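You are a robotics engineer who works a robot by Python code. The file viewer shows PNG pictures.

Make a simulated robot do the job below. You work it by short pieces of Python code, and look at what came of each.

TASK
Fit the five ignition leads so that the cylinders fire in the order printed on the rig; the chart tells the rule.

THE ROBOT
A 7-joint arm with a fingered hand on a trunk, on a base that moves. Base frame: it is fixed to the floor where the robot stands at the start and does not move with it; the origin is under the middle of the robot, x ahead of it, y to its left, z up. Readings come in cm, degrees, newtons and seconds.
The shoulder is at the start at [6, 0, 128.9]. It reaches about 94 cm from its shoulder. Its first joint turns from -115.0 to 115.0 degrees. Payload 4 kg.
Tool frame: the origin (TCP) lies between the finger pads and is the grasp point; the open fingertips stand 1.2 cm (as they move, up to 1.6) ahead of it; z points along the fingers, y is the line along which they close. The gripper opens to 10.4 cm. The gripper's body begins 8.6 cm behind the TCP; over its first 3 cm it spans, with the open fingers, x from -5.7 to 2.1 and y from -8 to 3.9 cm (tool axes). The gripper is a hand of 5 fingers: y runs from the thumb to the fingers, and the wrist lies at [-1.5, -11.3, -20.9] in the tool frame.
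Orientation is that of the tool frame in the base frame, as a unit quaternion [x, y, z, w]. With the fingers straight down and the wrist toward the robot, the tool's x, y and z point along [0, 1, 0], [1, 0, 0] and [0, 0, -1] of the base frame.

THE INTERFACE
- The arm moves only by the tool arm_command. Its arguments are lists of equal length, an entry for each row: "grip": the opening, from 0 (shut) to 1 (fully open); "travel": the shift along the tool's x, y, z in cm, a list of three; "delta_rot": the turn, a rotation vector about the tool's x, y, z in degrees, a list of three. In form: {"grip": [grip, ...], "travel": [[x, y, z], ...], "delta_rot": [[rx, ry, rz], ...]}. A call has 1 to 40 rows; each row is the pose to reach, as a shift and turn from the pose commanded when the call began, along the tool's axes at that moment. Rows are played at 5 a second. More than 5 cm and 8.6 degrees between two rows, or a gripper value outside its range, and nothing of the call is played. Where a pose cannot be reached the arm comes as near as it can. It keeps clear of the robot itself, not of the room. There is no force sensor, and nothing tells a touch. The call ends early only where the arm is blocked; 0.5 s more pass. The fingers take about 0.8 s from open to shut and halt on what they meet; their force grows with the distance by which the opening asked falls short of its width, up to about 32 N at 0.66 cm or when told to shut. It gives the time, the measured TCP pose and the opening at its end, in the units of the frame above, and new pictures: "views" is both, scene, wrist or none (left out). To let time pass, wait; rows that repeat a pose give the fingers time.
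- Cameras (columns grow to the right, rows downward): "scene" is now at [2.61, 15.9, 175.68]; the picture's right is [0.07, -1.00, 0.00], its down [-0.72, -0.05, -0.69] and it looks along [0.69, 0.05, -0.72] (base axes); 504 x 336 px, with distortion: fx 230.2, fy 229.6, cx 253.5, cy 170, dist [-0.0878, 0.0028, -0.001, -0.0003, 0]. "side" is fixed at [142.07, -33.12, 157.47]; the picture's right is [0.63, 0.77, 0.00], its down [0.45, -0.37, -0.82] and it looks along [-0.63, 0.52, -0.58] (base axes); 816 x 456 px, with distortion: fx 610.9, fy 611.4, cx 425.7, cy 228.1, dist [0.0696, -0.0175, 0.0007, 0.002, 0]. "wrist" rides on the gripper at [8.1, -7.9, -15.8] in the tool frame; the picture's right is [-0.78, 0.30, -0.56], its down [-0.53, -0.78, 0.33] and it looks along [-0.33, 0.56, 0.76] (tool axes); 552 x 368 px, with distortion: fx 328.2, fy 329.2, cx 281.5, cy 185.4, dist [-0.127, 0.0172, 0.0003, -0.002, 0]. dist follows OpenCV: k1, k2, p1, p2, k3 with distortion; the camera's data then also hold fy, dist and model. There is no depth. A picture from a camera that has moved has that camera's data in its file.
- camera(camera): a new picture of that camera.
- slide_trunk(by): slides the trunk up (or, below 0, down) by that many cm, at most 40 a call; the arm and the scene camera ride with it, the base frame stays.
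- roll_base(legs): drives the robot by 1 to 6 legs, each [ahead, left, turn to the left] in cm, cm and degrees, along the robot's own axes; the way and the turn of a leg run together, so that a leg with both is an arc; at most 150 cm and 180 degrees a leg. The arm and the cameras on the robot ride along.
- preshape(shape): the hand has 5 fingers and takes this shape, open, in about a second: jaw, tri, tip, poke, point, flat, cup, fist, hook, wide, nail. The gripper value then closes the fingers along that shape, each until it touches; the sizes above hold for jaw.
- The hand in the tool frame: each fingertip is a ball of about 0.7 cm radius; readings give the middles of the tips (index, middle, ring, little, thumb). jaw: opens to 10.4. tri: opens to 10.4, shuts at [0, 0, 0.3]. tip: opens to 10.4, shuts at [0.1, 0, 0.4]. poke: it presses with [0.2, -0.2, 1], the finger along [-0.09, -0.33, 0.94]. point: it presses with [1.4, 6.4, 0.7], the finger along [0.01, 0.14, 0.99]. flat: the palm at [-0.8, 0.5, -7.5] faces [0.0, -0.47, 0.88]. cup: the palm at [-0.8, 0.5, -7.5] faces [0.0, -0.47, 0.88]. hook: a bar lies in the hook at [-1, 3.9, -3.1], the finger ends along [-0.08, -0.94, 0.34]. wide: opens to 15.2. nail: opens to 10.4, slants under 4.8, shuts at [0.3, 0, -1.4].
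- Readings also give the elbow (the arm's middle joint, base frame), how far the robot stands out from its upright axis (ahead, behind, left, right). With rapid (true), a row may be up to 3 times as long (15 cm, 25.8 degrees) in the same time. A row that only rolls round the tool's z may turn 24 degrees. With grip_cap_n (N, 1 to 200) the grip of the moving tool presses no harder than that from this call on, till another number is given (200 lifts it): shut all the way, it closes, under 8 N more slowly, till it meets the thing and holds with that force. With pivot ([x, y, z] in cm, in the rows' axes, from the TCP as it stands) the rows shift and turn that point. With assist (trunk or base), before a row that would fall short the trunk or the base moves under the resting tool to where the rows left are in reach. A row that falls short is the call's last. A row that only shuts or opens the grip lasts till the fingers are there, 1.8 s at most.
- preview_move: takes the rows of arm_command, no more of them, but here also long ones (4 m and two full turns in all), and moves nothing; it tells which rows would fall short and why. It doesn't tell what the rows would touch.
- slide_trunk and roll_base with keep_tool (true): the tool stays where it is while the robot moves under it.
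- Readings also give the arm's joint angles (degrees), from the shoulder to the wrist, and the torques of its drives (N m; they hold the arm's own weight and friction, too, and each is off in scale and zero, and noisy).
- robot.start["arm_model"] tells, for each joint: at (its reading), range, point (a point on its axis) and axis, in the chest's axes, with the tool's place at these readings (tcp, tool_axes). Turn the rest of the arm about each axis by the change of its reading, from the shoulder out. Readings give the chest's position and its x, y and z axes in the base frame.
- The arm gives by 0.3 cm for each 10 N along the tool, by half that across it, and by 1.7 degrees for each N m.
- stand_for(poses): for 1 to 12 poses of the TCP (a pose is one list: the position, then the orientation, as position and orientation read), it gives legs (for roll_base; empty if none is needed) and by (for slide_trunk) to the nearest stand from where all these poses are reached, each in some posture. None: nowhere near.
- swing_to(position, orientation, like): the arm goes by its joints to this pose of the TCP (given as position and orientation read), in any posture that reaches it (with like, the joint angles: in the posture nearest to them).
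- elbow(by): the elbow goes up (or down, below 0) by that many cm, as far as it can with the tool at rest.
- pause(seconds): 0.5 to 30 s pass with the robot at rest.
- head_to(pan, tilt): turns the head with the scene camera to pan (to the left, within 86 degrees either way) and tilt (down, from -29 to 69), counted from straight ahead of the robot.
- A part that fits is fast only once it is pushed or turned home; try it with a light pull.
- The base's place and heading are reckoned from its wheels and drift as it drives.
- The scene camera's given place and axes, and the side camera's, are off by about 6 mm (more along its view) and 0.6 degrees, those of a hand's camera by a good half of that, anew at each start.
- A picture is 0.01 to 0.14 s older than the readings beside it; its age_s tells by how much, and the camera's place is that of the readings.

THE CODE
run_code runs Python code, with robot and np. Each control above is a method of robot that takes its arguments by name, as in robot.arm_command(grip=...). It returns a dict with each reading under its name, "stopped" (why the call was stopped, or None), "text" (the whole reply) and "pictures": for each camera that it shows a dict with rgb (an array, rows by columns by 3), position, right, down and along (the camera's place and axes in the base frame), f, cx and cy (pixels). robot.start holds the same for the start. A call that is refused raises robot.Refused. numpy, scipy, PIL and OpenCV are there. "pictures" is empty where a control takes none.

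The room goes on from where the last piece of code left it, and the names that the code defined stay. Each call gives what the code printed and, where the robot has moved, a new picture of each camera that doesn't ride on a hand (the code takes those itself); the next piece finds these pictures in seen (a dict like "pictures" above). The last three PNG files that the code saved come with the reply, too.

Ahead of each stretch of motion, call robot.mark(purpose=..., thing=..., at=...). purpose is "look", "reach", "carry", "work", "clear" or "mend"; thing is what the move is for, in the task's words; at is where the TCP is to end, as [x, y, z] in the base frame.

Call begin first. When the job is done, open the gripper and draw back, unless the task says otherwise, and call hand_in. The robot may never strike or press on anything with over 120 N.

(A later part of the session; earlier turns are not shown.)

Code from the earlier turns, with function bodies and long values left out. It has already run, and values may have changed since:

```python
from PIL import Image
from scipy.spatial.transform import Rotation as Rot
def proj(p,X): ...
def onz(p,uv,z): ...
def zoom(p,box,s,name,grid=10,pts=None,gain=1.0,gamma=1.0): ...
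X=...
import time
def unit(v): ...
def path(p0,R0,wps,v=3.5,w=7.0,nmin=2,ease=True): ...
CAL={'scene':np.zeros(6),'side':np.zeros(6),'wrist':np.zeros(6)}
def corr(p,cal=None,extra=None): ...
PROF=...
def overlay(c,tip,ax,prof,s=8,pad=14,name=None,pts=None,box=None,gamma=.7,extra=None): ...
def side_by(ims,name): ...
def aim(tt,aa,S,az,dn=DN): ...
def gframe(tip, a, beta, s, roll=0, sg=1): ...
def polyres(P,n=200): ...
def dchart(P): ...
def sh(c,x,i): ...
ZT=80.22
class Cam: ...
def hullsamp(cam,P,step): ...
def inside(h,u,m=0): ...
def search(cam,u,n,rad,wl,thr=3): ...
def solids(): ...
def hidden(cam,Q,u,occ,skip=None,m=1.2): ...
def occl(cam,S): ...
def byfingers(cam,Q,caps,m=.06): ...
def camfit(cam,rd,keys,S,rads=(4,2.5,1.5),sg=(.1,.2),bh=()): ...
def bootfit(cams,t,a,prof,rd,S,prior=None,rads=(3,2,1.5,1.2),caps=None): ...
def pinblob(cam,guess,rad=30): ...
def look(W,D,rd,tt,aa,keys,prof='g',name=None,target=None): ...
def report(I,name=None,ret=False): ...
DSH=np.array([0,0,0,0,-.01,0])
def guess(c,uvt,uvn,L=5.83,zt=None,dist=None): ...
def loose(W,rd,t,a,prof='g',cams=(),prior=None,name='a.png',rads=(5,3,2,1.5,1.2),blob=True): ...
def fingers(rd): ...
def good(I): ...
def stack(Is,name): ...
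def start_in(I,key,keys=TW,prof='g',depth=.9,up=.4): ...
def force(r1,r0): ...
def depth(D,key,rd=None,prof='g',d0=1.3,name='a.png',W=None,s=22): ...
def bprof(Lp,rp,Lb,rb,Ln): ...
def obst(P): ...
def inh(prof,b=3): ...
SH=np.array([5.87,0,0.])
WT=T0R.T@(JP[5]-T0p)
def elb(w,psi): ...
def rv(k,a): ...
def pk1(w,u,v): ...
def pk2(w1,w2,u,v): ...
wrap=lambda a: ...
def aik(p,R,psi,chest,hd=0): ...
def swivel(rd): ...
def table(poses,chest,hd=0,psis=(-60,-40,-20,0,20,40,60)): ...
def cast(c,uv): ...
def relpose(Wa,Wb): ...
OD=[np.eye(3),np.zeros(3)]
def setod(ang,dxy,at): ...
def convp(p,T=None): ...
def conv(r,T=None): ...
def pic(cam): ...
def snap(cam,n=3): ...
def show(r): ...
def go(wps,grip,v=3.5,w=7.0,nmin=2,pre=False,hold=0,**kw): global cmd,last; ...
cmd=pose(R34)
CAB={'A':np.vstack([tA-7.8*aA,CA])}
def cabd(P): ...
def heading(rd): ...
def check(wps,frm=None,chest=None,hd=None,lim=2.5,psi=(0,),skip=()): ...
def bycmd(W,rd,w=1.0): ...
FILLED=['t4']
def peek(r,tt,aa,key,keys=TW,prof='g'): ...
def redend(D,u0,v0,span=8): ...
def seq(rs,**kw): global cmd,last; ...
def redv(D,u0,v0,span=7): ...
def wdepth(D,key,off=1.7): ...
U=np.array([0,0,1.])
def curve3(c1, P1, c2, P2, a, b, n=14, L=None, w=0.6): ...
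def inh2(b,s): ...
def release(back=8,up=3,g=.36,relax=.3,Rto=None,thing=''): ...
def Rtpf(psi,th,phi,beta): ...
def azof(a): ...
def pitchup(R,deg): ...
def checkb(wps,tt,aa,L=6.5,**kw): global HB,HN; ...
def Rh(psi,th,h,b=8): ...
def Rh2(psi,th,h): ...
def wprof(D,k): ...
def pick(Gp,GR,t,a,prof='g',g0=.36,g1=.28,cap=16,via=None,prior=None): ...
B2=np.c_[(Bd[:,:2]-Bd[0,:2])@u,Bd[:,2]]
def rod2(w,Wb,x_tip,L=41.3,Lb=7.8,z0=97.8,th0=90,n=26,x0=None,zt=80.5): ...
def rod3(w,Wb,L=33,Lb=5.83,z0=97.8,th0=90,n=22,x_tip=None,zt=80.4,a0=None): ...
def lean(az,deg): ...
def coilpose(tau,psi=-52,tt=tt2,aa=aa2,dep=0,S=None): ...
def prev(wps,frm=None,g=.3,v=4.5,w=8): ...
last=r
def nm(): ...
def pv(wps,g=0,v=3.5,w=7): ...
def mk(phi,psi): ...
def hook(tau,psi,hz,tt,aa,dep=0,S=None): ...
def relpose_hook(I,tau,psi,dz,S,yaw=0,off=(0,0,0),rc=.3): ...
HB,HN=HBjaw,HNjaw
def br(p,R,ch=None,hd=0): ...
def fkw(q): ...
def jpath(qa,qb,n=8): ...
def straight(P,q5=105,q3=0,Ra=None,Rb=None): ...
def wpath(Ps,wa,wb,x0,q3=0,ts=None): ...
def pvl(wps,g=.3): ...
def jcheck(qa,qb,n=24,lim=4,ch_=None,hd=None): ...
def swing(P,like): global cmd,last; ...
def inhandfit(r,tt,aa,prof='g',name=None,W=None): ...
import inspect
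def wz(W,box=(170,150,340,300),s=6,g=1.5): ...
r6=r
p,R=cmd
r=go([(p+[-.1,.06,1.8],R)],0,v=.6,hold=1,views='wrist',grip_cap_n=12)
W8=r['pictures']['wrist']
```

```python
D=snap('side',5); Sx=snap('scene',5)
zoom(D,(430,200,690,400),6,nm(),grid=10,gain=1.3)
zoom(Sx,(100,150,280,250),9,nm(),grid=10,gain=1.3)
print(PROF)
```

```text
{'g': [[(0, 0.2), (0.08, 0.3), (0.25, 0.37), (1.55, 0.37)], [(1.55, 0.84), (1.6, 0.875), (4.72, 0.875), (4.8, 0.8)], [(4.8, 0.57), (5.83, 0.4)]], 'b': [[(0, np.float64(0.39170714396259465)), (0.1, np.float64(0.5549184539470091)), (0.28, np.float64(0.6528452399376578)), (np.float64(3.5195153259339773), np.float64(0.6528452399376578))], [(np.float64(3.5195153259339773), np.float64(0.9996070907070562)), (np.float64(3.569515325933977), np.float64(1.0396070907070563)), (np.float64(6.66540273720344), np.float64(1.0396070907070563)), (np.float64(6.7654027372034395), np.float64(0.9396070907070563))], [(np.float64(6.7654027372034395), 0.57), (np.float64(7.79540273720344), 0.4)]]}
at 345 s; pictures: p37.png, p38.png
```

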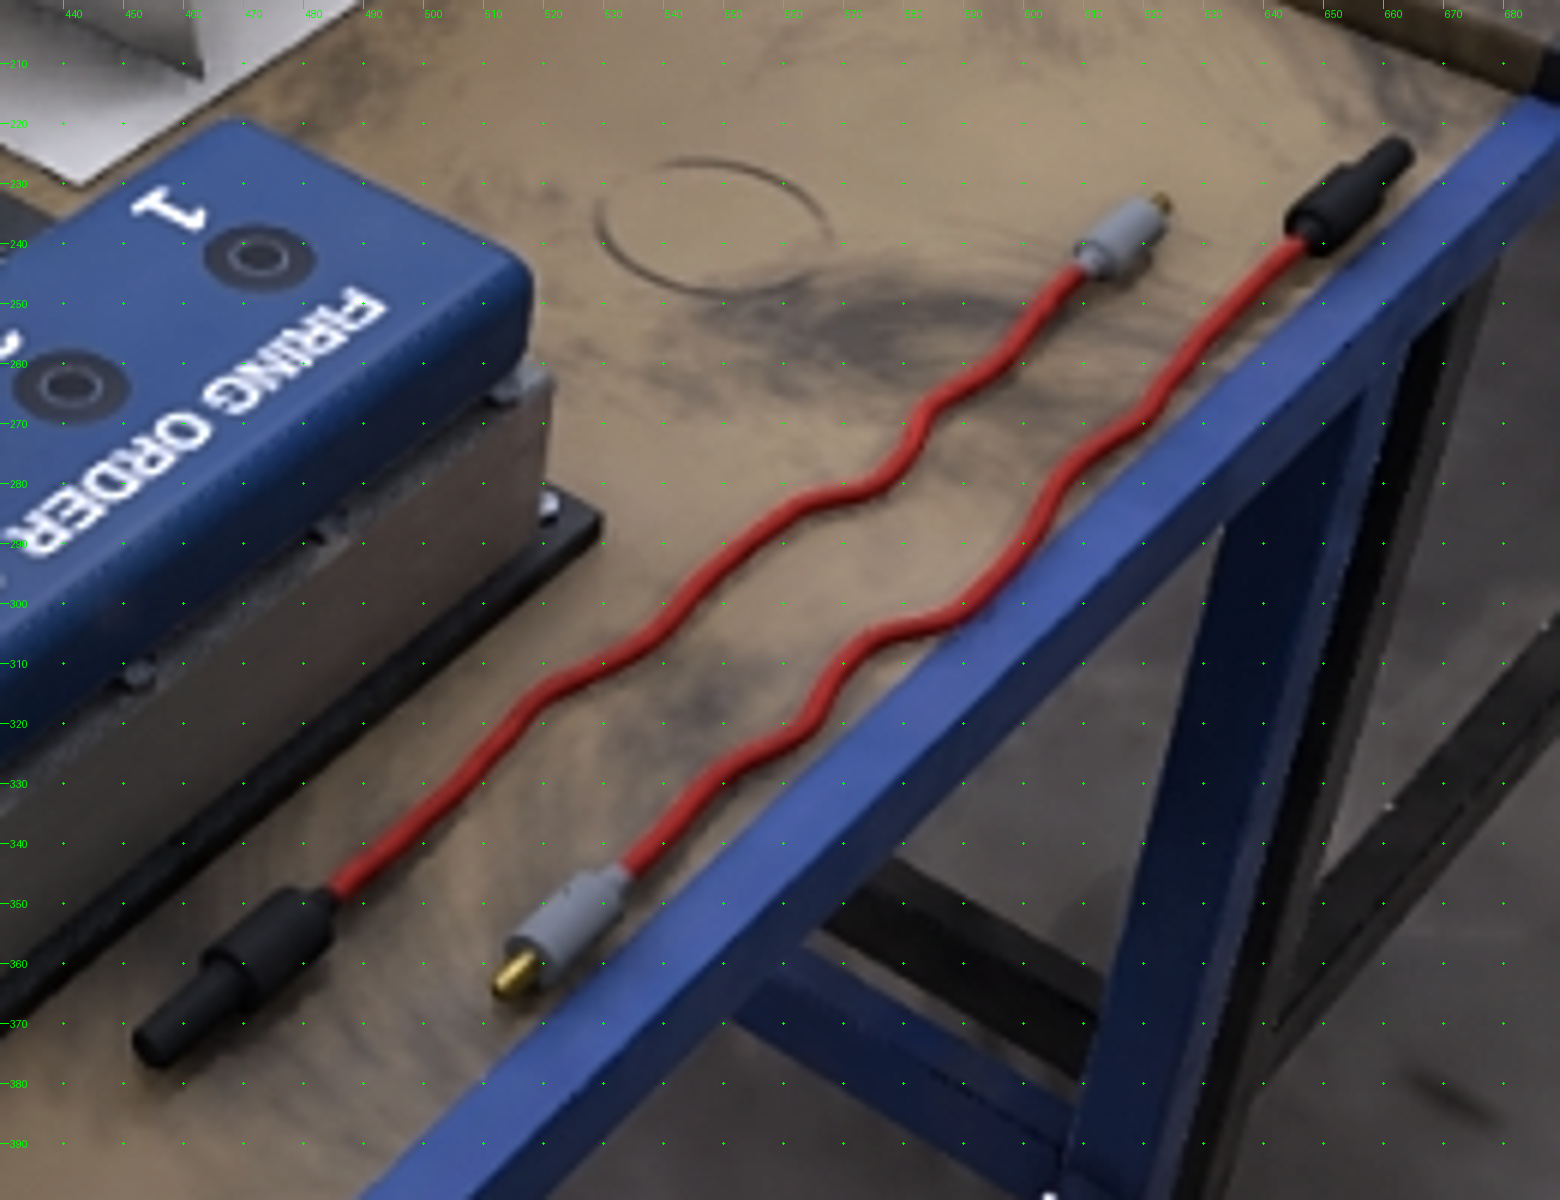

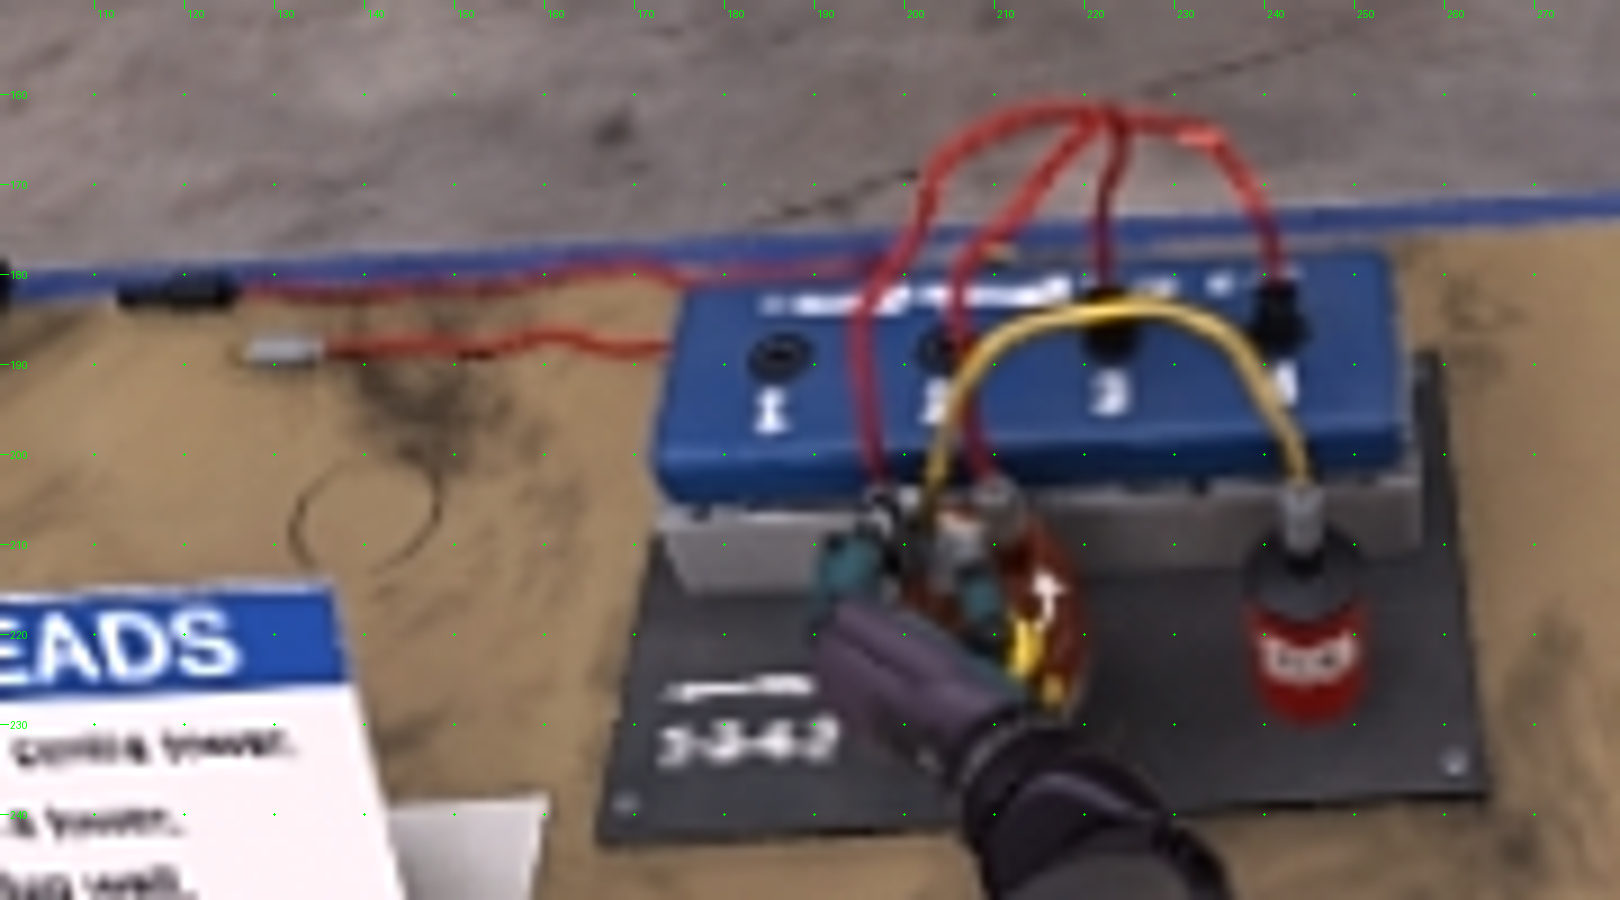

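```python
cD=corr(D,None,DSH); cS=corr(Sx)
FB={}
for k,(tp,nk,prof,z) in {'Cg':((623.5,232.5),(610,244.5),'g',ZT+.87),'Cb':((454.5,374.5),(485.5,348),'b',ZT+1.03),'Dg':((513,364.5),(534,344.5),'g',ZT+.87),'Db':((663,224.5),(647.5,239),'b',ZT+1.03)}.items():
    t=onz(cD,tp,z); n=onz(cD,nk,z); a=unit(t-n); print(k,t.round(2),n.round(2),np.linalg.norm(t-n).round(2),azof(a).round(1))
    c=Cam(cD); t2,a2,q=bootfit([c],t,a,prof,last,{},lambda t,a:np.r_[(t[2]-z)/.03,a[2]/.02],rads=(3,2,1.5,1.2)); print('   ',t2.round(2),a2.round(3),azof(a2).round(1),q); FB[k]=(t2,a2,prof,c)
    print('   scene px',proj(cS,t2).round(1),proj(cS,t2-a2*(5.83 if prof=='g' else 7.8)).round(1))
side_by([overlay(c.out(),t,a,PROF[pf],s=10,pad=8,pts=c.pts) for t,a,pf,c in FB.values()],nm())
CC=np.array([onz(cD,u,ZT+.35) for u in [(485.5,348),(495,341),(506,331),(513,321),(519,315),(528,311),(538,305),(545,297),(553,289),(563,283),(575,280.5),(581,275),(584,268),(590,263.5),(597,259),(603,251),(610,244.5)]])
CD_=np.array([onz(cD,u,ZT+.35) for u in [(534,344.5),(543,335.5),(551,328),(562,322),(566,316),(569,310),(575,305),(588,302),(596,295),(602,287),(606,279),(612,273.5),(620,269),(626,260),(636,249),(647.5,239)]])
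print(CC.round(1).tolist(),np.linalg.norm(np.diff(CC,axis=0),axis=1).sum()); print(CD_.round(1).tolist(),np.linalg.norm(np.diff(CD_,axis=0),axis=1).sum())
zoom(D,(290,130,430,290),8,nm(),grid=10,gain=1.3)
```

```text
Cg [86.39 68.29 81.09] [87.24 62.5  81.09] 5.85 98.4
    [86.43 68.19 81.09] [-0.154  0.988  0.001] 98.9 [(33, 0.94)]
   scene px [125.  188.5] [135.6 187.8]
Cb [93.23 13.72 81.25] [92.21 21.68 81.25] 8.02 -82.7
    [93.25 13.56 81.25] [ 0.123 -0.992 -0.003] -82.9 [(80, 0.99)]
   scene px [227.4 184.1] [212.7 184.7]
Dg [97.62 22.73 81.09] [96.75 28.79 81.09] 6.13 -81.8
    [97.58 22.61 81.09] [ 0.141 -0.99  -0.002] -81.9 [(53, 1.0)]
   scene px [212.2 177.3] [201.4 177.9]
Db [90.05 77.14 81.25] [91.09 69.95 81.25] 7.26 98.2
    [90.04 76.97 81.25] [-0.145  0.989 -0.002] 98.3 [(52, 1.0)]
   scene px [113.1 182.3] [126.8 181.5]
[[91.8, 22.2, 80.6], [91.6, 24.6, 80.6], [91.1, 27.8, 80.6], [90.1, 30.6, 80.6], [89.7, 32.6, 80.6], [90.0, 34.7, 80.6], [90.1, 37.3, 80.6], [89.4, 40.0, 80.6], [88.8, 42.9, 80.6], [88.9, 45.8, 80.6], [89.9, 48.2, 80.6], [89.5, 50.4, 80.6], [88.5, 52.6, 80.6], [88.3, 54.7, 80.6], [88.3, 57.0, 80.6], [87.4, 60.2, 80.6], [86.9, 63.2, 80.6]] 42.02409626128704
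[[96.4, 29.2, 80.6], [96.0, 32.0, 80.6], [95.6, 34.6, 80.6], [95.8, 37.2, 80.6], [95.3, 39.0, 80.6], [94.6, 40.7, 80.6], [94.4, 42.6, 80.6], [95.4, 45.1, 80.6], [95.1, 47.9, 80.6], [94.3, 50.7, 80.6], [93.3, 53.2, 80.6], [93.0, 55.5, 80.6], [93.2, 57.9, 80.6], [92.2, 61.3, 80.6], [91.2, 66.0, 80.6], [90.6, 70.9, 80.6]] 42.73900353626294
at 345 s; pictures: p39.png, p40.png
```

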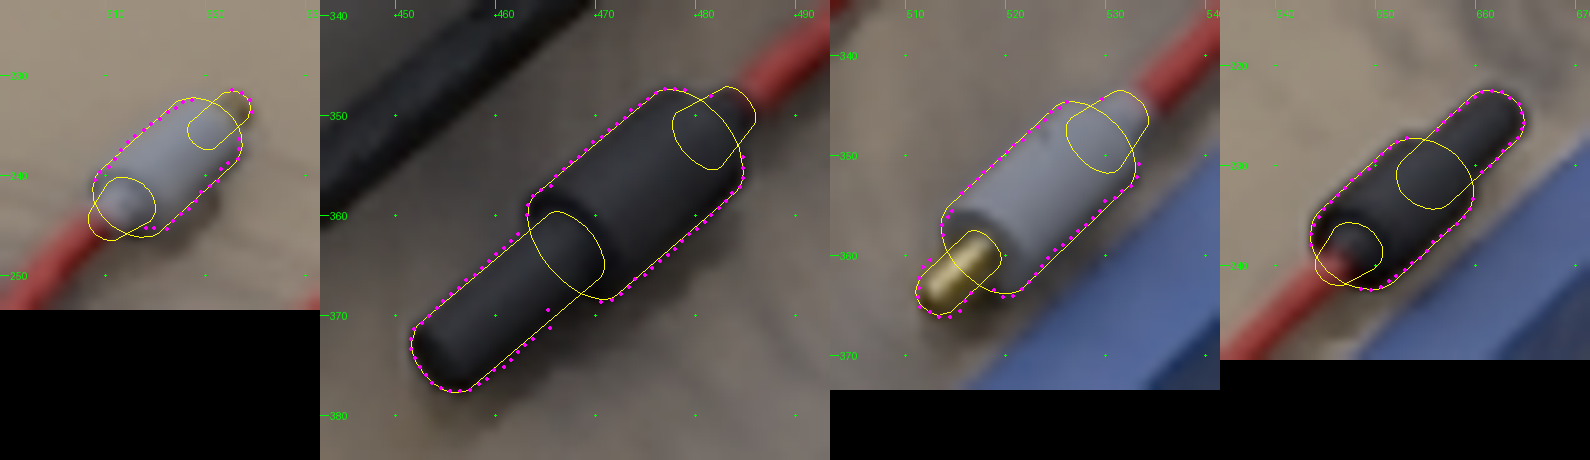

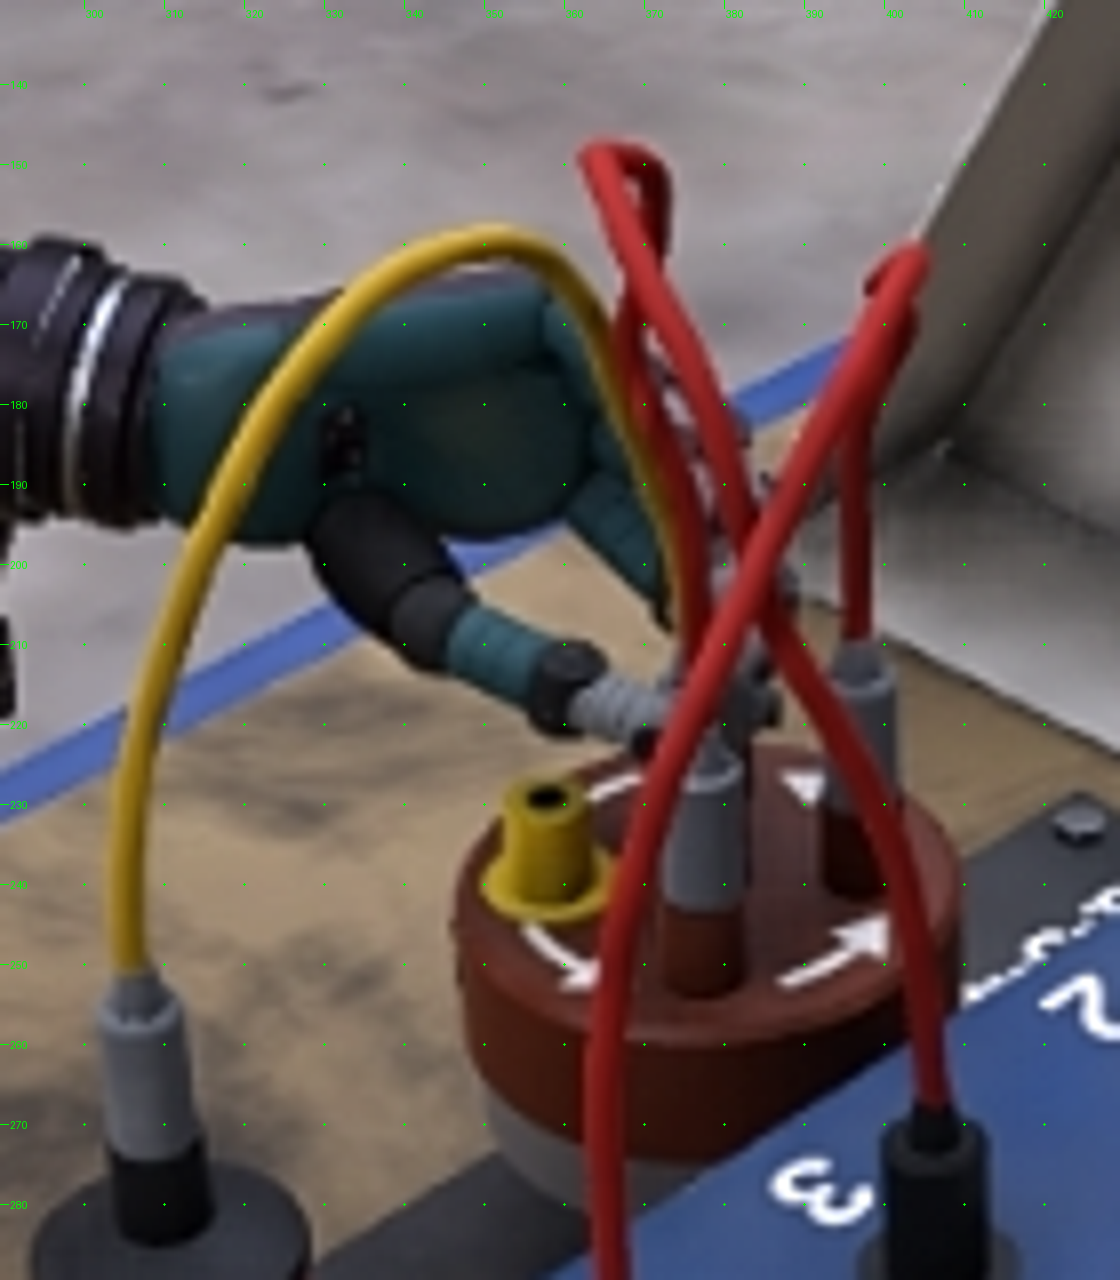

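```python
PY=[(305.5,251),(305.5,235),(308,218),(314,198),(322,181),(332,168),(342,161),(352,159.5),(360,163.5),(365,172),(369,185),(373,198),(375,210)]
PYs=[(244,203.5),(242.5,198),(240,193),(237,188),(232,184.7),(225,183.5),(218,184.3),(212,186.5),(207.5,191),(204.5,197),(203,204),(202.5,209)]
CAB['Y']=curve3(cD,np.array(PY,float),cS,np.array(PYs,float),X['coil']+[0,0,4.3],X['tC']+[0,0,4.3],n=14); print(CAB['Y'].round(1).tolist())
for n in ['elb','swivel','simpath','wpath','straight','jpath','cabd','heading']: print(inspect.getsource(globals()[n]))
print(np.c_[HB].round(1).tolist(),HN,WT,SH)
import linecache
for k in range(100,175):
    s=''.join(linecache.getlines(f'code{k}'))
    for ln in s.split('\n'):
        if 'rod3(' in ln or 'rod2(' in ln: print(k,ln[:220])
```

```text
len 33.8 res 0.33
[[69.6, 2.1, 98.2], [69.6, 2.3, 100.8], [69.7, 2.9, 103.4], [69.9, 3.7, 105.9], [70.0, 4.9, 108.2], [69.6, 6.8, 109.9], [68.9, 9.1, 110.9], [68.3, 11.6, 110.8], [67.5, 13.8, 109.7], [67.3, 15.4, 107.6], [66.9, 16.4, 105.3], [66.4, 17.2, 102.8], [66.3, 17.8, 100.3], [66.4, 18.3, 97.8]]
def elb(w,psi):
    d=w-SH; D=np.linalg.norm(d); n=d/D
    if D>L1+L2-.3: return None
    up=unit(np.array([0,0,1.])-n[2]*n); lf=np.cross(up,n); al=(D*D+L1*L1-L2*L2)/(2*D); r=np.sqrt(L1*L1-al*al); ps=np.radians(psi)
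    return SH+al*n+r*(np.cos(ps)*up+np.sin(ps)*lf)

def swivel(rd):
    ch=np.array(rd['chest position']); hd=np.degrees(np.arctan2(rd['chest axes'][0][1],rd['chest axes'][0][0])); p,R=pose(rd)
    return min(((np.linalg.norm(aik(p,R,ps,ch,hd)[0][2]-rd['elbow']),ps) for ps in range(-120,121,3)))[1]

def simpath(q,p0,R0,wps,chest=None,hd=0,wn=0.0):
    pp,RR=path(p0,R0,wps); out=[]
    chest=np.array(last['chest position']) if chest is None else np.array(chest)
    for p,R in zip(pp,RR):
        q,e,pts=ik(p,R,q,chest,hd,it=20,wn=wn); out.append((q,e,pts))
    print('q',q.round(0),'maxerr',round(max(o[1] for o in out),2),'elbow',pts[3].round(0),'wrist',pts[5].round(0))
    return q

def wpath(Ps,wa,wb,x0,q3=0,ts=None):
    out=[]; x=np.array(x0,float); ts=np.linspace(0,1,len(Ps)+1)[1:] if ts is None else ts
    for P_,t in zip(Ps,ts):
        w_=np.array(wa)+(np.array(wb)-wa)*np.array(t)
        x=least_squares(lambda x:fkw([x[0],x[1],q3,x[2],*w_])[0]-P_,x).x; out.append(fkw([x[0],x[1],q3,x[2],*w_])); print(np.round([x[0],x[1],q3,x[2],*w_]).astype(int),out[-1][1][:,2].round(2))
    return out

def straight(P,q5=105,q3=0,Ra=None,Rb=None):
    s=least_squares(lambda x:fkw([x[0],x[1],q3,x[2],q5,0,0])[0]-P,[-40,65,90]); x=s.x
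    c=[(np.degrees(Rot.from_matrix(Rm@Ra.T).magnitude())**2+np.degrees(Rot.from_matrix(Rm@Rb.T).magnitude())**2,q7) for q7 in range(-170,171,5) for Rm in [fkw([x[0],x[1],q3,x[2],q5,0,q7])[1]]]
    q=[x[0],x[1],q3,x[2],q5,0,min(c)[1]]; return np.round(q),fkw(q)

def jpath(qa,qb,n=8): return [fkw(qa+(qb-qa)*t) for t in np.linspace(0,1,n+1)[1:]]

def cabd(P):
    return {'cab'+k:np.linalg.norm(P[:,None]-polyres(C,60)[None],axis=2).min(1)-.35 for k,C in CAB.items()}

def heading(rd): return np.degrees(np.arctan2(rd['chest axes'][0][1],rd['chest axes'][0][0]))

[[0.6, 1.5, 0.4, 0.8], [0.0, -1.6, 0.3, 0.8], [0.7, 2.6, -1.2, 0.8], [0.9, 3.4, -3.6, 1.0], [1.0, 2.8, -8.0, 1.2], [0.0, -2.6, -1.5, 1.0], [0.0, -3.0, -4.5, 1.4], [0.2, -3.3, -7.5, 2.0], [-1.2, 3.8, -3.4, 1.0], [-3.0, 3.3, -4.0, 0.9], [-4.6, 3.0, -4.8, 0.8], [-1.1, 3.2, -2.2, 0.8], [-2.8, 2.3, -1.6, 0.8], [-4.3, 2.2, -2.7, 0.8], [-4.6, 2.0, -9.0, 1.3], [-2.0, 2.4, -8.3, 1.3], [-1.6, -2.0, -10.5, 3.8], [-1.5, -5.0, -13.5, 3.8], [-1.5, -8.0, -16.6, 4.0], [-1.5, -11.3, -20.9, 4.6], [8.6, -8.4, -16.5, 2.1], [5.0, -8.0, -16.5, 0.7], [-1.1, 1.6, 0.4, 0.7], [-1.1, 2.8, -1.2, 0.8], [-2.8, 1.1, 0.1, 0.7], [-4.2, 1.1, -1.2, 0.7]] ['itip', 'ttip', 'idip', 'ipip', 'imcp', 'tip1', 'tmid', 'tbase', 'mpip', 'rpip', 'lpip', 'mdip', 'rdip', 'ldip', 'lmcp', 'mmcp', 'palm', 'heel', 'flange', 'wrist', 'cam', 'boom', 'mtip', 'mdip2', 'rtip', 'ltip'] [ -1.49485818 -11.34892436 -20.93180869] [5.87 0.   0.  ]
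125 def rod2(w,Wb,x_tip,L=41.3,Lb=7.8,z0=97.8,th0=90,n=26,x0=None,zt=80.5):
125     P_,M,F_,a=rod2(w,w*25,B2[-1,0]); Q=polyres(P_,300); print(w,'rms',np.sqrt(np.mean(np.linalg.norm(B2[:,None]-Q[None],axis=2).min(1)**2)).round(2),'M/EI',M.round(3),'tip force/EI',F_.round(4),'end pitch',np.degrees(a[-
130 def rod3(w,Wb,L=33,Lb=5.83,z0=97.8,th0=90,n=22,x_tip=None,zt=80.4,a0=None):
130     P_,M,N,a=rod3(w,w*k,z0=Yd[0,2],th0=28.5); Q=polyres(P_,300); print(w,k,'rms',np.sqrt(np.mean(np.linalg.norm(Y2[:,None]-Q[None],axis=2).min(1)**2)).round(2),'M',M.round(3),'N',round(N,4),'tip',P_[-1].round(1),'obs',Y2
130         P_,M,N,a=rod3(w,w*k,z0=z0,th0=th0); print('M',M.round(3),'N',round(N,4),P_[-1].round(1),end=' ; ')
at 345 s; pictures: none, as the robot has not moved
```

```python
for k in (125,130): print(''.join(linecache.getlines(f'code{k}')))
try:
    for w in (5e-5,1e-4,2e-4,4e-4,8e-4):
        P_,M,F_,a=rod2(w,w*25,B2[-1,0]); Q=polyres(P_,300); print(w,'rms',np.sqrt(np.mean(np.linalg.norm(B2[:,None]-Q[None],axis=2).min(1)**2)).round(2),M.round(3),F_.round(4),np.degrees(a[-1]).round())
    print(B2.round(1).tolist())
except Exception as e: print(e)
```

```text
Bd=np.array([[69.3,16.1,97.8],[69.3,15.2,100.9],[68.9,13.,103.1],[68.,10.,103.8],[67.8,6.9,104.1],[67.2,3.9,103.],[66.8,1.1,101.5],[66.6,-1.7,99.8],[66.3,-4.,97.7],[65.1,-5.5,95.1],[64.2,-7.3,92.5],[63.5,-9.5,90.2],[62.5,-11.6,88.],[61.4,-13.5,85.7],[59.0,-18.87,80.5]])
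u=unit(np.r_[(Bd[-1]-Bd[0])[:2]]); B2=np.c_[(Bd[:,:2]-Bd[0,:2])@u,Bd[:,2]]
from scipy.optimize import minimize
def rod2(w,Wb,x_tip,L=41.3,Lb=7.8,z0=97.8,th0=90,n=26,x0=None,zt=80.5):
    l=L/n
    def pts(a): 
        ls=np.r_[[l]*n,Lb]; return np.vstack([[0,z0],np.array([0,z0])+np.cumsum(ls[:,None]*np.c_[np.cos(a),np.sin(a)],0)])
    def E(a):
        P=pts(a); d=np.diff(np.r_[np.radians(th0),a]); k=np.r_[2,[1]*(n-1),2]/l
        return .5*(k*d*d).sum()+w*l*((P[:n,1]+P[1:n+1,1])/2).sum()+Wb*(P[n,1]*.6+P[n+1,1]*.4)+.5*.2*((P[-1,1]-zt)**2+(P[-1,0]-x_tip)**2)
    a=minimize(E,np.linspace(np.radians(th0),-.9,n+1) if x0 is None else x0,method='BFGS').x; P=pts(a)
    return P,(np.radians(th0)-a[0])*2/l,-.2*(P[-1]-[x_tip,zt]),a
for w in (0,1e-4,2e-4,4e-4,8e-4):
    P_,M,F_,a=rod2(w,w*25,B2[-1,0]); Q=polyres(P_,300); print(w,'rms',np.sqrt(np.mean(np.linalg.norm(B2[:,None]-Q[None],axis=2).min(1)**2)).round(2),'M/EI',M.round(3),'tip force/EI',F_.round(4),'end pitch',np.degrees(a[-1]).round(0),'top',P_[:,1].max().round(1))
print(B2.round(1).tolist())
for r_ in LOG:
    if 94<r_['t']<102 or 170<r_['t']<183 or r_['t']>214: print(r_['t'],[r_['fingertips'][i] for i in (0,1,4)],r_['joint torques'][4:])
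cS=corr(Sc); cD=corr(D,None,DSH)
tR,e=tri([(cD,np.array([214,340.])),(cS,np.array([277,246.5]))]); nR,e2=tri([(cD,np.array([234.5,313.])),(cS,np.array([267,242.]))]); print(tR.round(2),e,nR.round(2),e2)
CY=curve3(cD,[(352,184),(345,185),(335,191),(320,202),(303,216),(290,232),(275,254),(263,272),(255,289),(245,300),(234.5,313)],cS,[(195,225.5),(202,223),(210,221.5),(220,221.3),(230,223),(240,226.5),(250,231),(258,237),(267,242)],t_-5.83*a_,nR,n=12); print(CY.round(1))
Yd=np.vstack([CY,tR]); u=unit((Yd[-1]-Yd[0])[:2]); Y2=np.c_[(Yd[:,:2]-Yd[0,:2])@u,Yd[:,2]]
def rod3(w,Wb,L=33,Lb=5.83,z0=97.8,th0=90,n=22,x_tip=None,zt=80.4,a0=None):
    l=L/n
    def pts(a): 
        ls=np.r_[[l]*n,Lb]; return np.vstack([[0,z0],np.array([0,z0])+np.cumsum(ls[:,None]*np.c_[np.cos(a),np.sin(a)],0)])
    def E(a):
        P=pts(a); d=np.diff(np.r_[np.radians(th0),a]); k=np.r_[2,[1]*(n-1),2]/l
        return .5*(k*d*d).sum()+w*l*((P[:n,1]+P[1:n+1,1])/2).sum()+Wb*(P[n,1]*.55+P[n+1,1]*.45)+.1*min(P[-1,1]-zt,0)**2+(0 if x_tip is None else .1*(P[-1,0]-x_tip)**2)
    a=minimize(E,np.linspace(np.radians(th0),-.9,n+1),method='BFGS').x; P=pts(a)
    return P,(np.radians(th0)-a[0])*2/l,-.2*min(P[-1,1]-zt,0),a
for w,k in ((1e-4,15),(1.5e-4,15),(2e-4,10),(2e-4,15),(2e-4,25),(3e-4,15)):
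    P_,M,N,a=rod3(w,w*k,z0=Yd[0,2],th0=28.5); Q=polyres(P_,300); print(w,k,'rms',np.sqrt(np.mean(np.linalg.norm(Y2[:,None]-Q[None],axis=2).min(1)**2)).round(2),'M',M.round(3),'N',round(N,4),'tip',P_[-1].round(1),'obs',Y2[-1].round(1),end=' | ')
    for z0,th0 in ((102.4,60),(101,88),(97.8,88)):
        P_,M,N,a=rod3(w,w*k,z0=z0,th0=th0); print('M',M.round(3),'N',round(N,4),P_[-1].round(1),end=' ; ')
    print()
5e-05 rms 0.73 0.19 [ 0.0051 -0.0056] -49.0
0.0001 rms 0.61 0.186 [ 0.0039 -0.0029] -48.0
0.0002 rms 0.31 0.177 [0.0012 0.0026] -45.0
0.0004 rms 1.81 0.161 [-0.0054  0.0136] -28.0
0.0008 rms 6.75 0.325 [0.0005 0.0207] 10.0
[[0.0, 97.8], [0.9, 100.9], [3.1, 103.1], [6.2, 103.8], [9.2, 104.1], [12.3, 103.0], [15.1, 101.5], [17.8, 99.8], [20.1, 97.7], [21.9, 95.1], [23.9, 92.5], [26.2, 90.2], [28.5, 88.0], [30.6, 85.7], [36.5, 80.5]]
at 345 s; pictures: none, as the robot has not moved
```

```python
def selfd(P,ch,hd):
    Rc=Rot.from_euler('z',hd,degrees=True).as_matrix(); Q=(P-ch)@Rc
    d=np.maximum(np.abs(Q-[-2,0,-17])-[18,17,5],0); d2=np.maximum(np.abs(Q-[-8,0,-70])-[9,11,50],0)
    return np.minimum(np.linalg.norm(d,axis=1),np.linalg.norm(d2,axis=1))
PS=np.arange(-100,101,10)
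def states(p,R,ch,hd,cab=True):
    o=[]; Pp=p+HB[:,:3]@R.T; c0=(selfd(Pp,ch,hd)-HB[:,3]).min()
    for ps in PS:
        s=aik(p,R,ps,ch,hd)
        if not s: return []
        e,w=s[0][2:]; sh_=ch+Rot.from_euler('z',hd,degrees=True).apply(SH)
        A=np.array([w+(e-w)*t for t in (.2,.4,.6,.8,1)]+[e+(sh_-e)*t for t in (.3,.55)]); rr=np.array([4.2,4.5,4.8,5,6,5.5,5.5])
        c=min(c0,(selfd(A[:5],ch,hd)-rr[:5]).min(),(dchart(A)-rr).min(),(A[:,2]-rr-93).min()+3)
        if cab and A[:,0].max()>55: c=min(c,min((d-rr).min() for d in cabd(A).values()))
        for m,q,_,_ in s:
            if m>-5: o.append((min(m,c*8),q,ps,m,c))
    return o
def dp(poses,chs,hds,step=32,verbose=False,qs=None):
    n=len(poses); chs=np.broadcast_to(np.array(chs,float),(n,3)); hds=np.broadcast_to(hds,n); prevS=None; back=[]; SS=[]
    for i,(p,R) in enumerate(poses):
        S=states(p,R,chs[i],hds[i])
        if not S: return -99,i
        Q=np.array([s[1] for s in S]); m=np.array([s[0] for s in S])
        if prevS is None:
            val=m.copy(); b=None
            if qs is not None: val[np.abs(Q-qs).max(1)>step]=-99
        else:
            dq=np.abs(Q[:,None]-Qp[None]); ok=(dq[:,:,:4].max(2)<step*.6)&(dq.max(2)<step); c=np.where(ok,valp[None]-dq.sum(2)*1e-3,-99); b=c.argmax(1); val=np.minimum(c.max(1),m)
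            if val.max()<-50: return -98,i
        back.append(b); SS.append(S); prevS=S; Qp=Q; valp=val
    j=int(valp.argmax()); best=valp[j]; tr=[]
    for i in range(n-1,-1,-1):
        tr.append(SS[i][j]); j=back[i][j] if i else None
    tr=tr[::-1]
    if verbose:
        for i,s in enumerate(tr):
            if i%verbose==0 or i==n-1: print(i,poses[i][0].round(0),s[1].round().astype(int),'psi',s[2],'m',round(s[3]),'c',round(s[4],1))
    return round(best,1),tr
tC_,aC_=FB['Cg'][:2]; ttg,aag=inh2(5,2.9)
GC=gframe(tC_,aC_,5,2.9)
def P_(p,psi,th,phi,b=5): return (np.array(p,float),Rtpf(psi,th,phi,b))
def wind(G,S,h,top=(89,55,133),land=(80,48)):
    ps=h-90; tI,RI=aim(ttg,aag,S+U*.5,h); psi0=azof(G[1][:,0])
    e=np.r_[land,0]
    return [(G[0]+[0,0,5],Rtpf(psi0,-8,0,5)),P_([G[0][0]+1,G[0][1]-3,100],psi0,-30,15),P_([top[0],top[1]+4,118],psi0,-55,45),P_(top,psi0,-88,psi0-10),
            P_(np.r_[land,top[2]],ps,-85,-90),P_(e+(tI-e)*[.25,.25,0]+[0,0,129],ps,-50,-90),P_(e+(tI-e)*[.5,.5,0]+[0,0,121],ps,-12,-90),P_(e+(tI-e)*[.78,.72,0]+[0,0,110],ps,32,-90),P_(e+(tI-e)*[.95,.9,0]+[0,0,101],ps,65,-90),(tI,RI)]
wp=wind(GC,X['t2'],-25); pp,RR=path(*GC,wp,6,10); poses=[GC]+list(zip(pp,RR)); print(len(poses))
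T0=time.time()
for ch in [(13,30,129),(18,20,129),(18,40,129),(25,10,129),(10,45,129),(15,30,118),(20,55,129)]:
    b,tr=dp(poses,ch,0); print(ch,b,(tr[0][1].round(),tr[0][2],tr[-1][1].round(),tr[-1][2]) if b>-50 else tr,round(time.time()-T0))
```

```text
44
(13, 30, 129) -99 0 0
(18, 20, 129) -99 0 0
(18, 40, 129) 1.4 (array([ -0.,  97.,  44.,  55.,  64., -26., -97.]), np.int64(-50), array([ 28.,  86., -20., 112., 135., 112.,  95.]), np.int64(30)) 5
(25, 10, 129) -99 0 5
(10, 45, 129) 4.7 (array([-12.,  99.,   9.,  29., -16.,  15.,  14.]), np.int64(-10), array([104., 114.,  58.,  99.,  50.,  20., 101.]), np.int64(-90)) 10
(15, 30, 118) -98 42 16
(20, 55, 129) 20.3 (array([-12.,  83.,  -9.,  70., -42., -15.,  51.]), np.int64(10), array([ 62.,  81.,  -8.,  93., 105.,  92., 101.]), np.int64(10)) 21
at 345 s; pictures: none, as the robot has not moved
```

```python
T0=time.time()
for ch in [(12,50,129),(16,47,129),(10,58,129),(8,52,124),(14,50,136),(20,44,129)]:
    b,tr=dp(poses,ch,0); print(ch,b,(tr[0][1].round(),tr[0][2],tr[-1][1].round(),tr[-1][2]) if b>-50 else tr,round(time.time()-T0))
b,tr=dp(poses,(14,50,129),0,verbose=2)
Image.fromarray(Sx['rgb']).resize((1512,1008),Image.LANCZOS).save(nm())
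print(robot.start['text'][:1500])
```

```text
(12, 50, 129) 16.3 (array([ -17.,   94.,  -18.,   43., -108.,  -13.,  130.]), np.int64(20), array([ 40.,  82., -16.,  94., 126.,  97., 105.]), np.int64(20)) 5
(16, 47, 129) 12.2 (array([  -9.,   89.,    9.,   55., -103.,    4.,  101.]), np.int64(-10), array([ 42.,  82., -15., 102., 124., 101.,  98.]), np.int64(20)) 10
(10, 58, 129) 25.5 (array([-12.,  97., -27.,  39., -97., -22., 123.]), np.int64(30), array([ 52.,  83.,  -9.,  79., 115.,  86., 113.]), np.int64(10)) 15
(8, 52, 124) 18.2 (array([ -8.,  91.,  -0.,  36.,  17.,  16., -15.]), np.int64(0), array([ 37.,  75., -18.,  93., 128.,  92., 113.]), np.int64(20)) 20
(14, 50, 136) 4.3 (array([-25., 108., -44.,  36., -73., -20., 125.]), np.int64(50), array([ 25., 101., -34.,  86., 151., 111., 118.]), np.int64(50)) 25
(20, 44, 129) 7.4 (array([-23.,  85.,  -9.,  64., -24.,  -7.,  43.]), np.int64(10), array([ 45.,  83., -14., 109., 120., 104.,  90.]), np.int64(20)) 30
0 [87. 65. 81.] [-19  91 -18  51 -89 -12 111] psi 20 m 49 c 4.8
2 [87. 65. 87.] [-17  84 -19  58 -81 -21 106] psi 20 m 56 c 6.9
4 [87. 64. 95.] [-13  75 -20  70 -59 -36  89] psi 20 m 68 c 8.7
6 [ 88.  62. 103.] [-11  69 -21  78 -46 -49  86] psi 20 m 66 c 8.2
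8 [ 89.  60. 112.] [-12  63 -22  86 -31 -57  85] psi 20 m 58 c 9.6
10 [ 89.  59. 118.] [-15  59 -23  92 -16 -63  86] psi 20 m 52 c 8.6
12 [ 89.  58. 124.] [-22  52 -25  97   4 -59  86] psi 20 m 55 c 10.0
14 [ 89.  57. 130.] [-29  48 -28  98  26 -54  82] psi 20 m 54 c 9.8
16 [ 89.  55. 133.] [-34  47 -28  94  51 -51  73] psi 20 m 58 c 10.7
18 [ 87.  53. 133.] [-37  47 -28  91  75 -57  60] psi 20 m 58 c 11.2
20 [ 82.  49. 133.] [-48  50 -41  92 100 -60  52] psi 30 m 55 c 9.9
22 [ 79.  46. 133.] [-49  47 -43  94 109 -59  54] psi 30 m 55 c 11.0
24 [ 77.  43. 130.] [-49  44 -46 100 113 -47  65] psi 30 m 51 c 12.0
26 [ 75.  40. 128.] [-49  40 -50 107 112 -33  78] psi 30 m 45 c 9.8
28 [ 73.  37. 124.] [-52  46 -63 114 114  -9  93] psi 40 m 38 c 11.4
30 [ 71.  34. 120.] [-56  80 -88 120 119  38 122] psi 80 m 32 c 10.5
32 [ 70.  32. 116.] [-48  82 -84 124 137  54 116] psi 80 m 27 c 11.4
34 [ 68.  29. 112.] [-27  61 -60 126 148  57  91] psi 50 m 16 c 13.7
36 [ 66.  27. 108.] [ -5  61 -45 123 146  72  87] psi 40 m 18 c 11.0
38 [ 65.  25. 103.] [ 10  70 -37 116 143  88  93] psi 40 m 21 c 9.8
40 [ 64.  22. 100.] [ 28  75 -26 107 133  94  96] psi 30 m 21 c 10.8
42 [63. 21. 97.] [ 42  81 -16  98 124  96 101] psi 20 m 19 c 11.6
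43 [63. 21. 97.] [ 42  82 -16  96 124  98 103] psi 20 m 17 c 11.8
t: 0.0
position: [42.67, -19.75, 111.46]
orientation: [0.707, 0.707, -0.001, -0.001]
gripper_width: 10.36
shape: jaw
fingertips: [[0.62, 5.86, 0.34], [-1.09, 5.96, 0.51], [-2.71, 5.83, -0.02], [-4.3, 5.72, -1.88], [0.0, -5.85, 0.13]]
joint angles: [20.0, 23.7, -22.8, 123.6, -94.0, -31.1, 65.0]
joint torques: [0.71, -8.27, -0.76, -3.75, 0.29, -0.26, 0.02]
elbow: [19.3, -4.73, 160.96]
trunk travel left (down, up): [-86.9, 12.1]
robot x, y, heading: [0.07, 0.27, -0.1]
stands out: [50.2, 27.6, 27.6, 27.6]
chest position: [0.12, -0.03, 128.93]
chest axes: [[1.0, 0.0, -0.001], [0.0, 1.0, 0.0], [0.001, 0.0, 1.0]]
head pan, tilt: [4.1, 46.1]
at 345 s; pictures: p41.png
```

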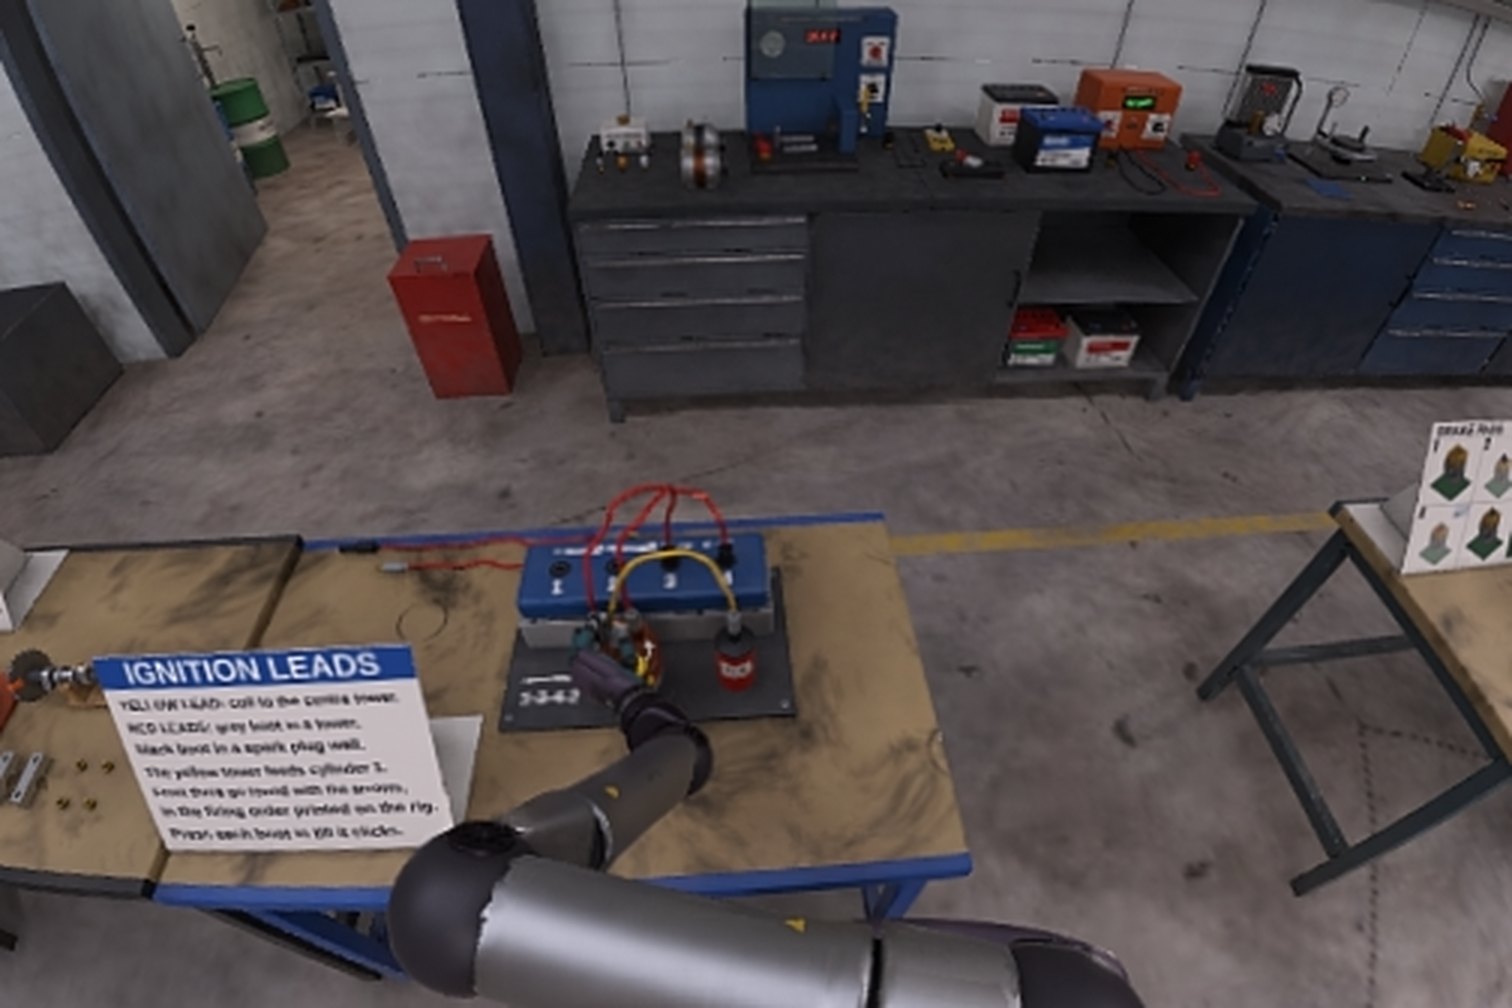

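```python
def drawpts(p,c,P,box,s,gain=1.6):
    im=Image.fromarray(np.clip(p['rgb'][box[1]:box[3],box[0]:box[2]].astype(float)*gain,0,255).astype(np.uint8)).resize(((box[2]-box[0])*s,(box[3]-box[1])*s),Image.BICUBIC)
    from PIL import ImageDraw
    d=ImageDraw.Draw(im)
    for Pk,col in P:
        for u in proj(c,np.array(Pk,float)):
            x,y=(u[0]+.5-box[0])*s,(u[1]+.5-box[1])*s; d.ellipse([x-2,y-2,x+2,y+2],fill=col)
    return im
bx=np.array([13.22,-21.66]); an=np.radians(np.arange(0,360,6))
circ=lambda z:np.c_[bx[0]+27.6*np.cos(an),bx[1]+27.6*np.sin(an),np.full(len(an),z)]
sq=lambda z:np.array([[bx[0]+a,bx[1]+b,z] for a in np.linspace(-27.6,27.6,13) for b in np.linspace(-27.6,27.6,13) if max(abs(a),abs(b))>27.5])
drawpts(D,cD,[(circ(30),'yellow'),(sq(30),'cyan')],(0,250,300,456),4).save(nm())
leg=lambda x,y:[[x,y,z] for z in range(0,81,4)]
drawpts(Sx,cS,[(leg(34,75),'yellow'),(leg(32,82),'cyan'),(leg(48,-27),'yellow')],(0,260,330,336),5,2.2).save(nm())
```

```text
at 345 s; pictures: p42.png, p43.png
```

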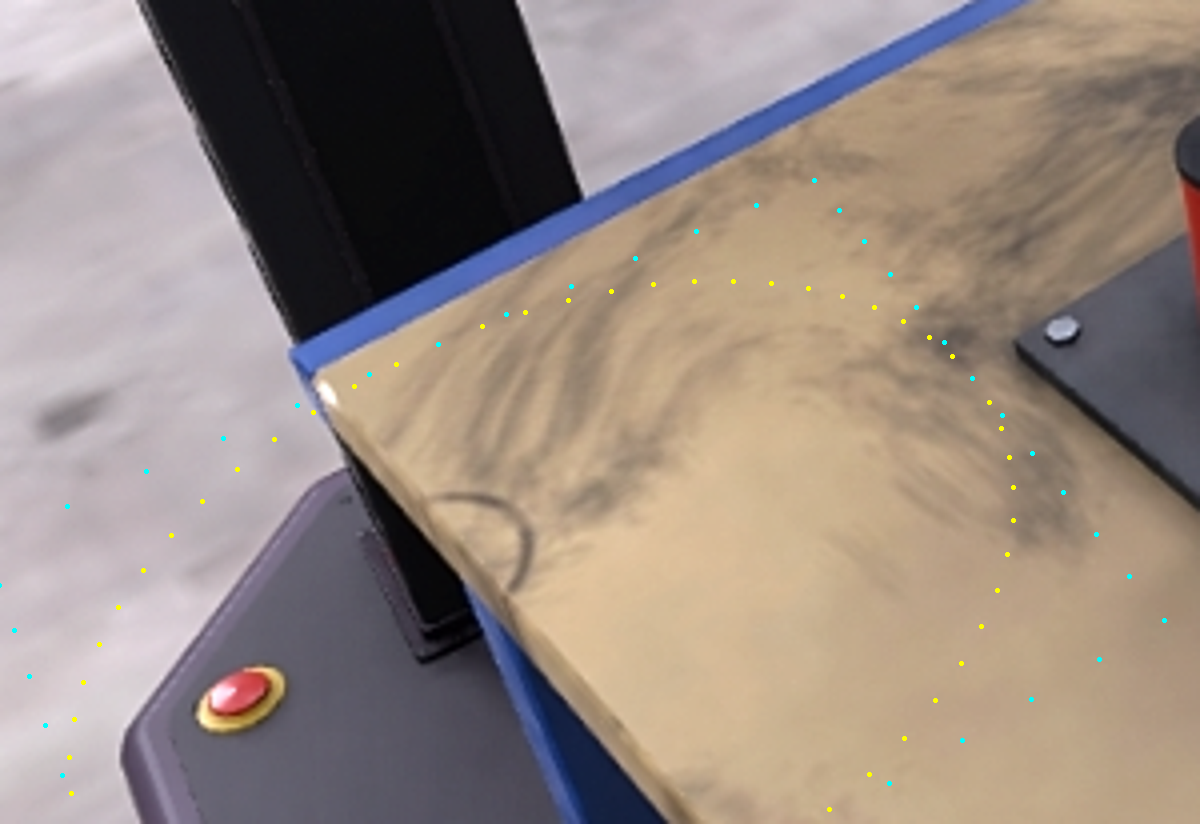

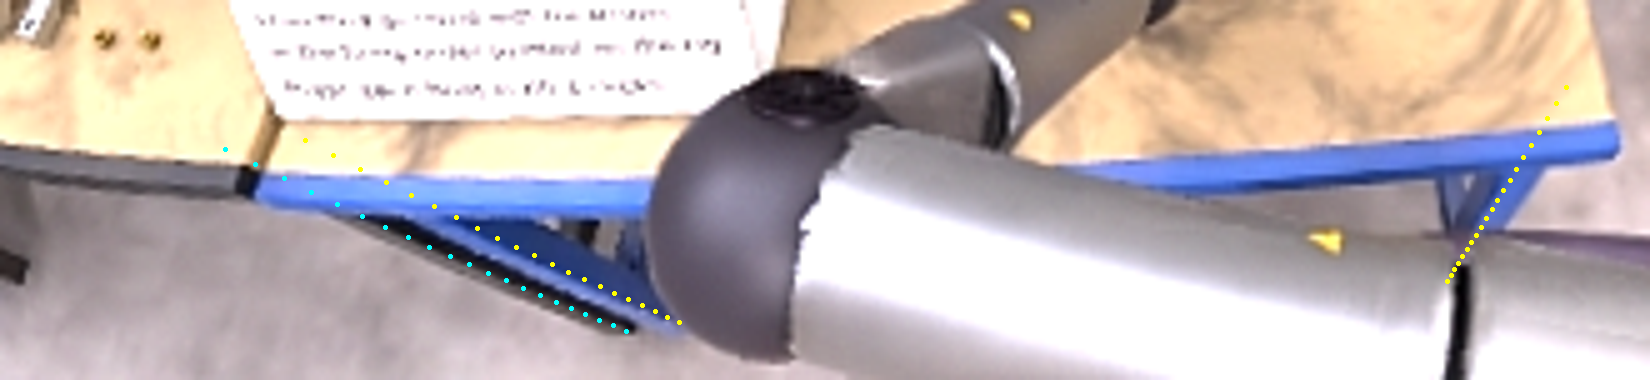

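```python
tD_,aD_=FB['Db'][:2]; ttb,aab=inh2(5,4.7); GD=gframe(tD_,aD_,5,4.7)
T0=time.time()
for ch in [(12,50,120),(12,50,112),(16,47,120),(16,47,112),(8,52,116)]:
    b,tr=dp(poses,ch,0); print(ch,b,(tr[0][1].round(),tr[0][2],tr[-1][1].round(),tr[-1][2],round(min(s[4] for s in tr),1)) if b>-50 else tr,round(time.time()-T0))
    S=states(*GD,np.array(ch,float),0); print('    Db pick',[(round(s[0]),s[1].round().tolist(),s[2]) for s in sorted(S,key=lambda s:-s[0])[:1]])
```

```text
(12, 50, 120) 28.2 (array([ -19.,   81.,  -19.,   56., -110.,  -16.,  131.]), np.int64(20), array([ 55.,  65.,  -0., 105., 112.,  82., 102.]), np.int64(0), np.float64(5.0)) 5
    Db pick [(23, [-21.0, 89.0, -19.0, 34.0, 33.0, 22.0, -6.0], np.int64(20))]
(12, 50, 112) 15.4 (array([ -21.,   70.,  -21.,   62., -119.,  -19.,  139.]), np.int64(20), array([ 35.,  55., -23., 111., 122.,  94., 116.]), np.int64(20), np.float64(3.3)) 10
    Db pick [(23, [-23.0, 79.0, -20.0, 43.0, 33.0, 25.0, -7.0], np.int64(20))]
(16, 47, 120) 19.2 (array([  14.,   90.,   56.,   66., -112.,   32.,   68.]), np.int64(-60), array([ 48.,  65., -10., 113., 116.,  93.,  99.]), np.int64(10), np.float64(5.6)) 16
    Db pick [(32, [-11.0, 84.0, 19.0, 48.0, -55.0, 18.0, 49.0], np.int64(-20))]
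(16, 47, 112) 18.8 (array([-14.,  64.,  -0.,  72.,   9.,   7.,  -2.]), np.int64(0), array([ 57.,  50.,  -0., 120., 110.,  82., 103.]), np.int64(0), np.float64(5.4)) 21
    Db pick [(23, [-29.0, 74.0, -21.0, 54.0, 36.0, 19.0, -8.0], np.int64(20))]
(8, 52, 116) 12.8 (array([ -8.,  79.,  -0.,  46.,  16.,  18., -13.]), np.int64(0), array([ 98.,  89.,  62., 100.,  65.,  26., 111.]), np.int64(-70), np.float64(1.8)) 26
    Db pick [(2, [-13.0, 93.0, -0.0, 17.0, 2.0, 33.0, 5.0], np.int64(0))]
at 345 s; pictures: none, as the robot has not moved
```

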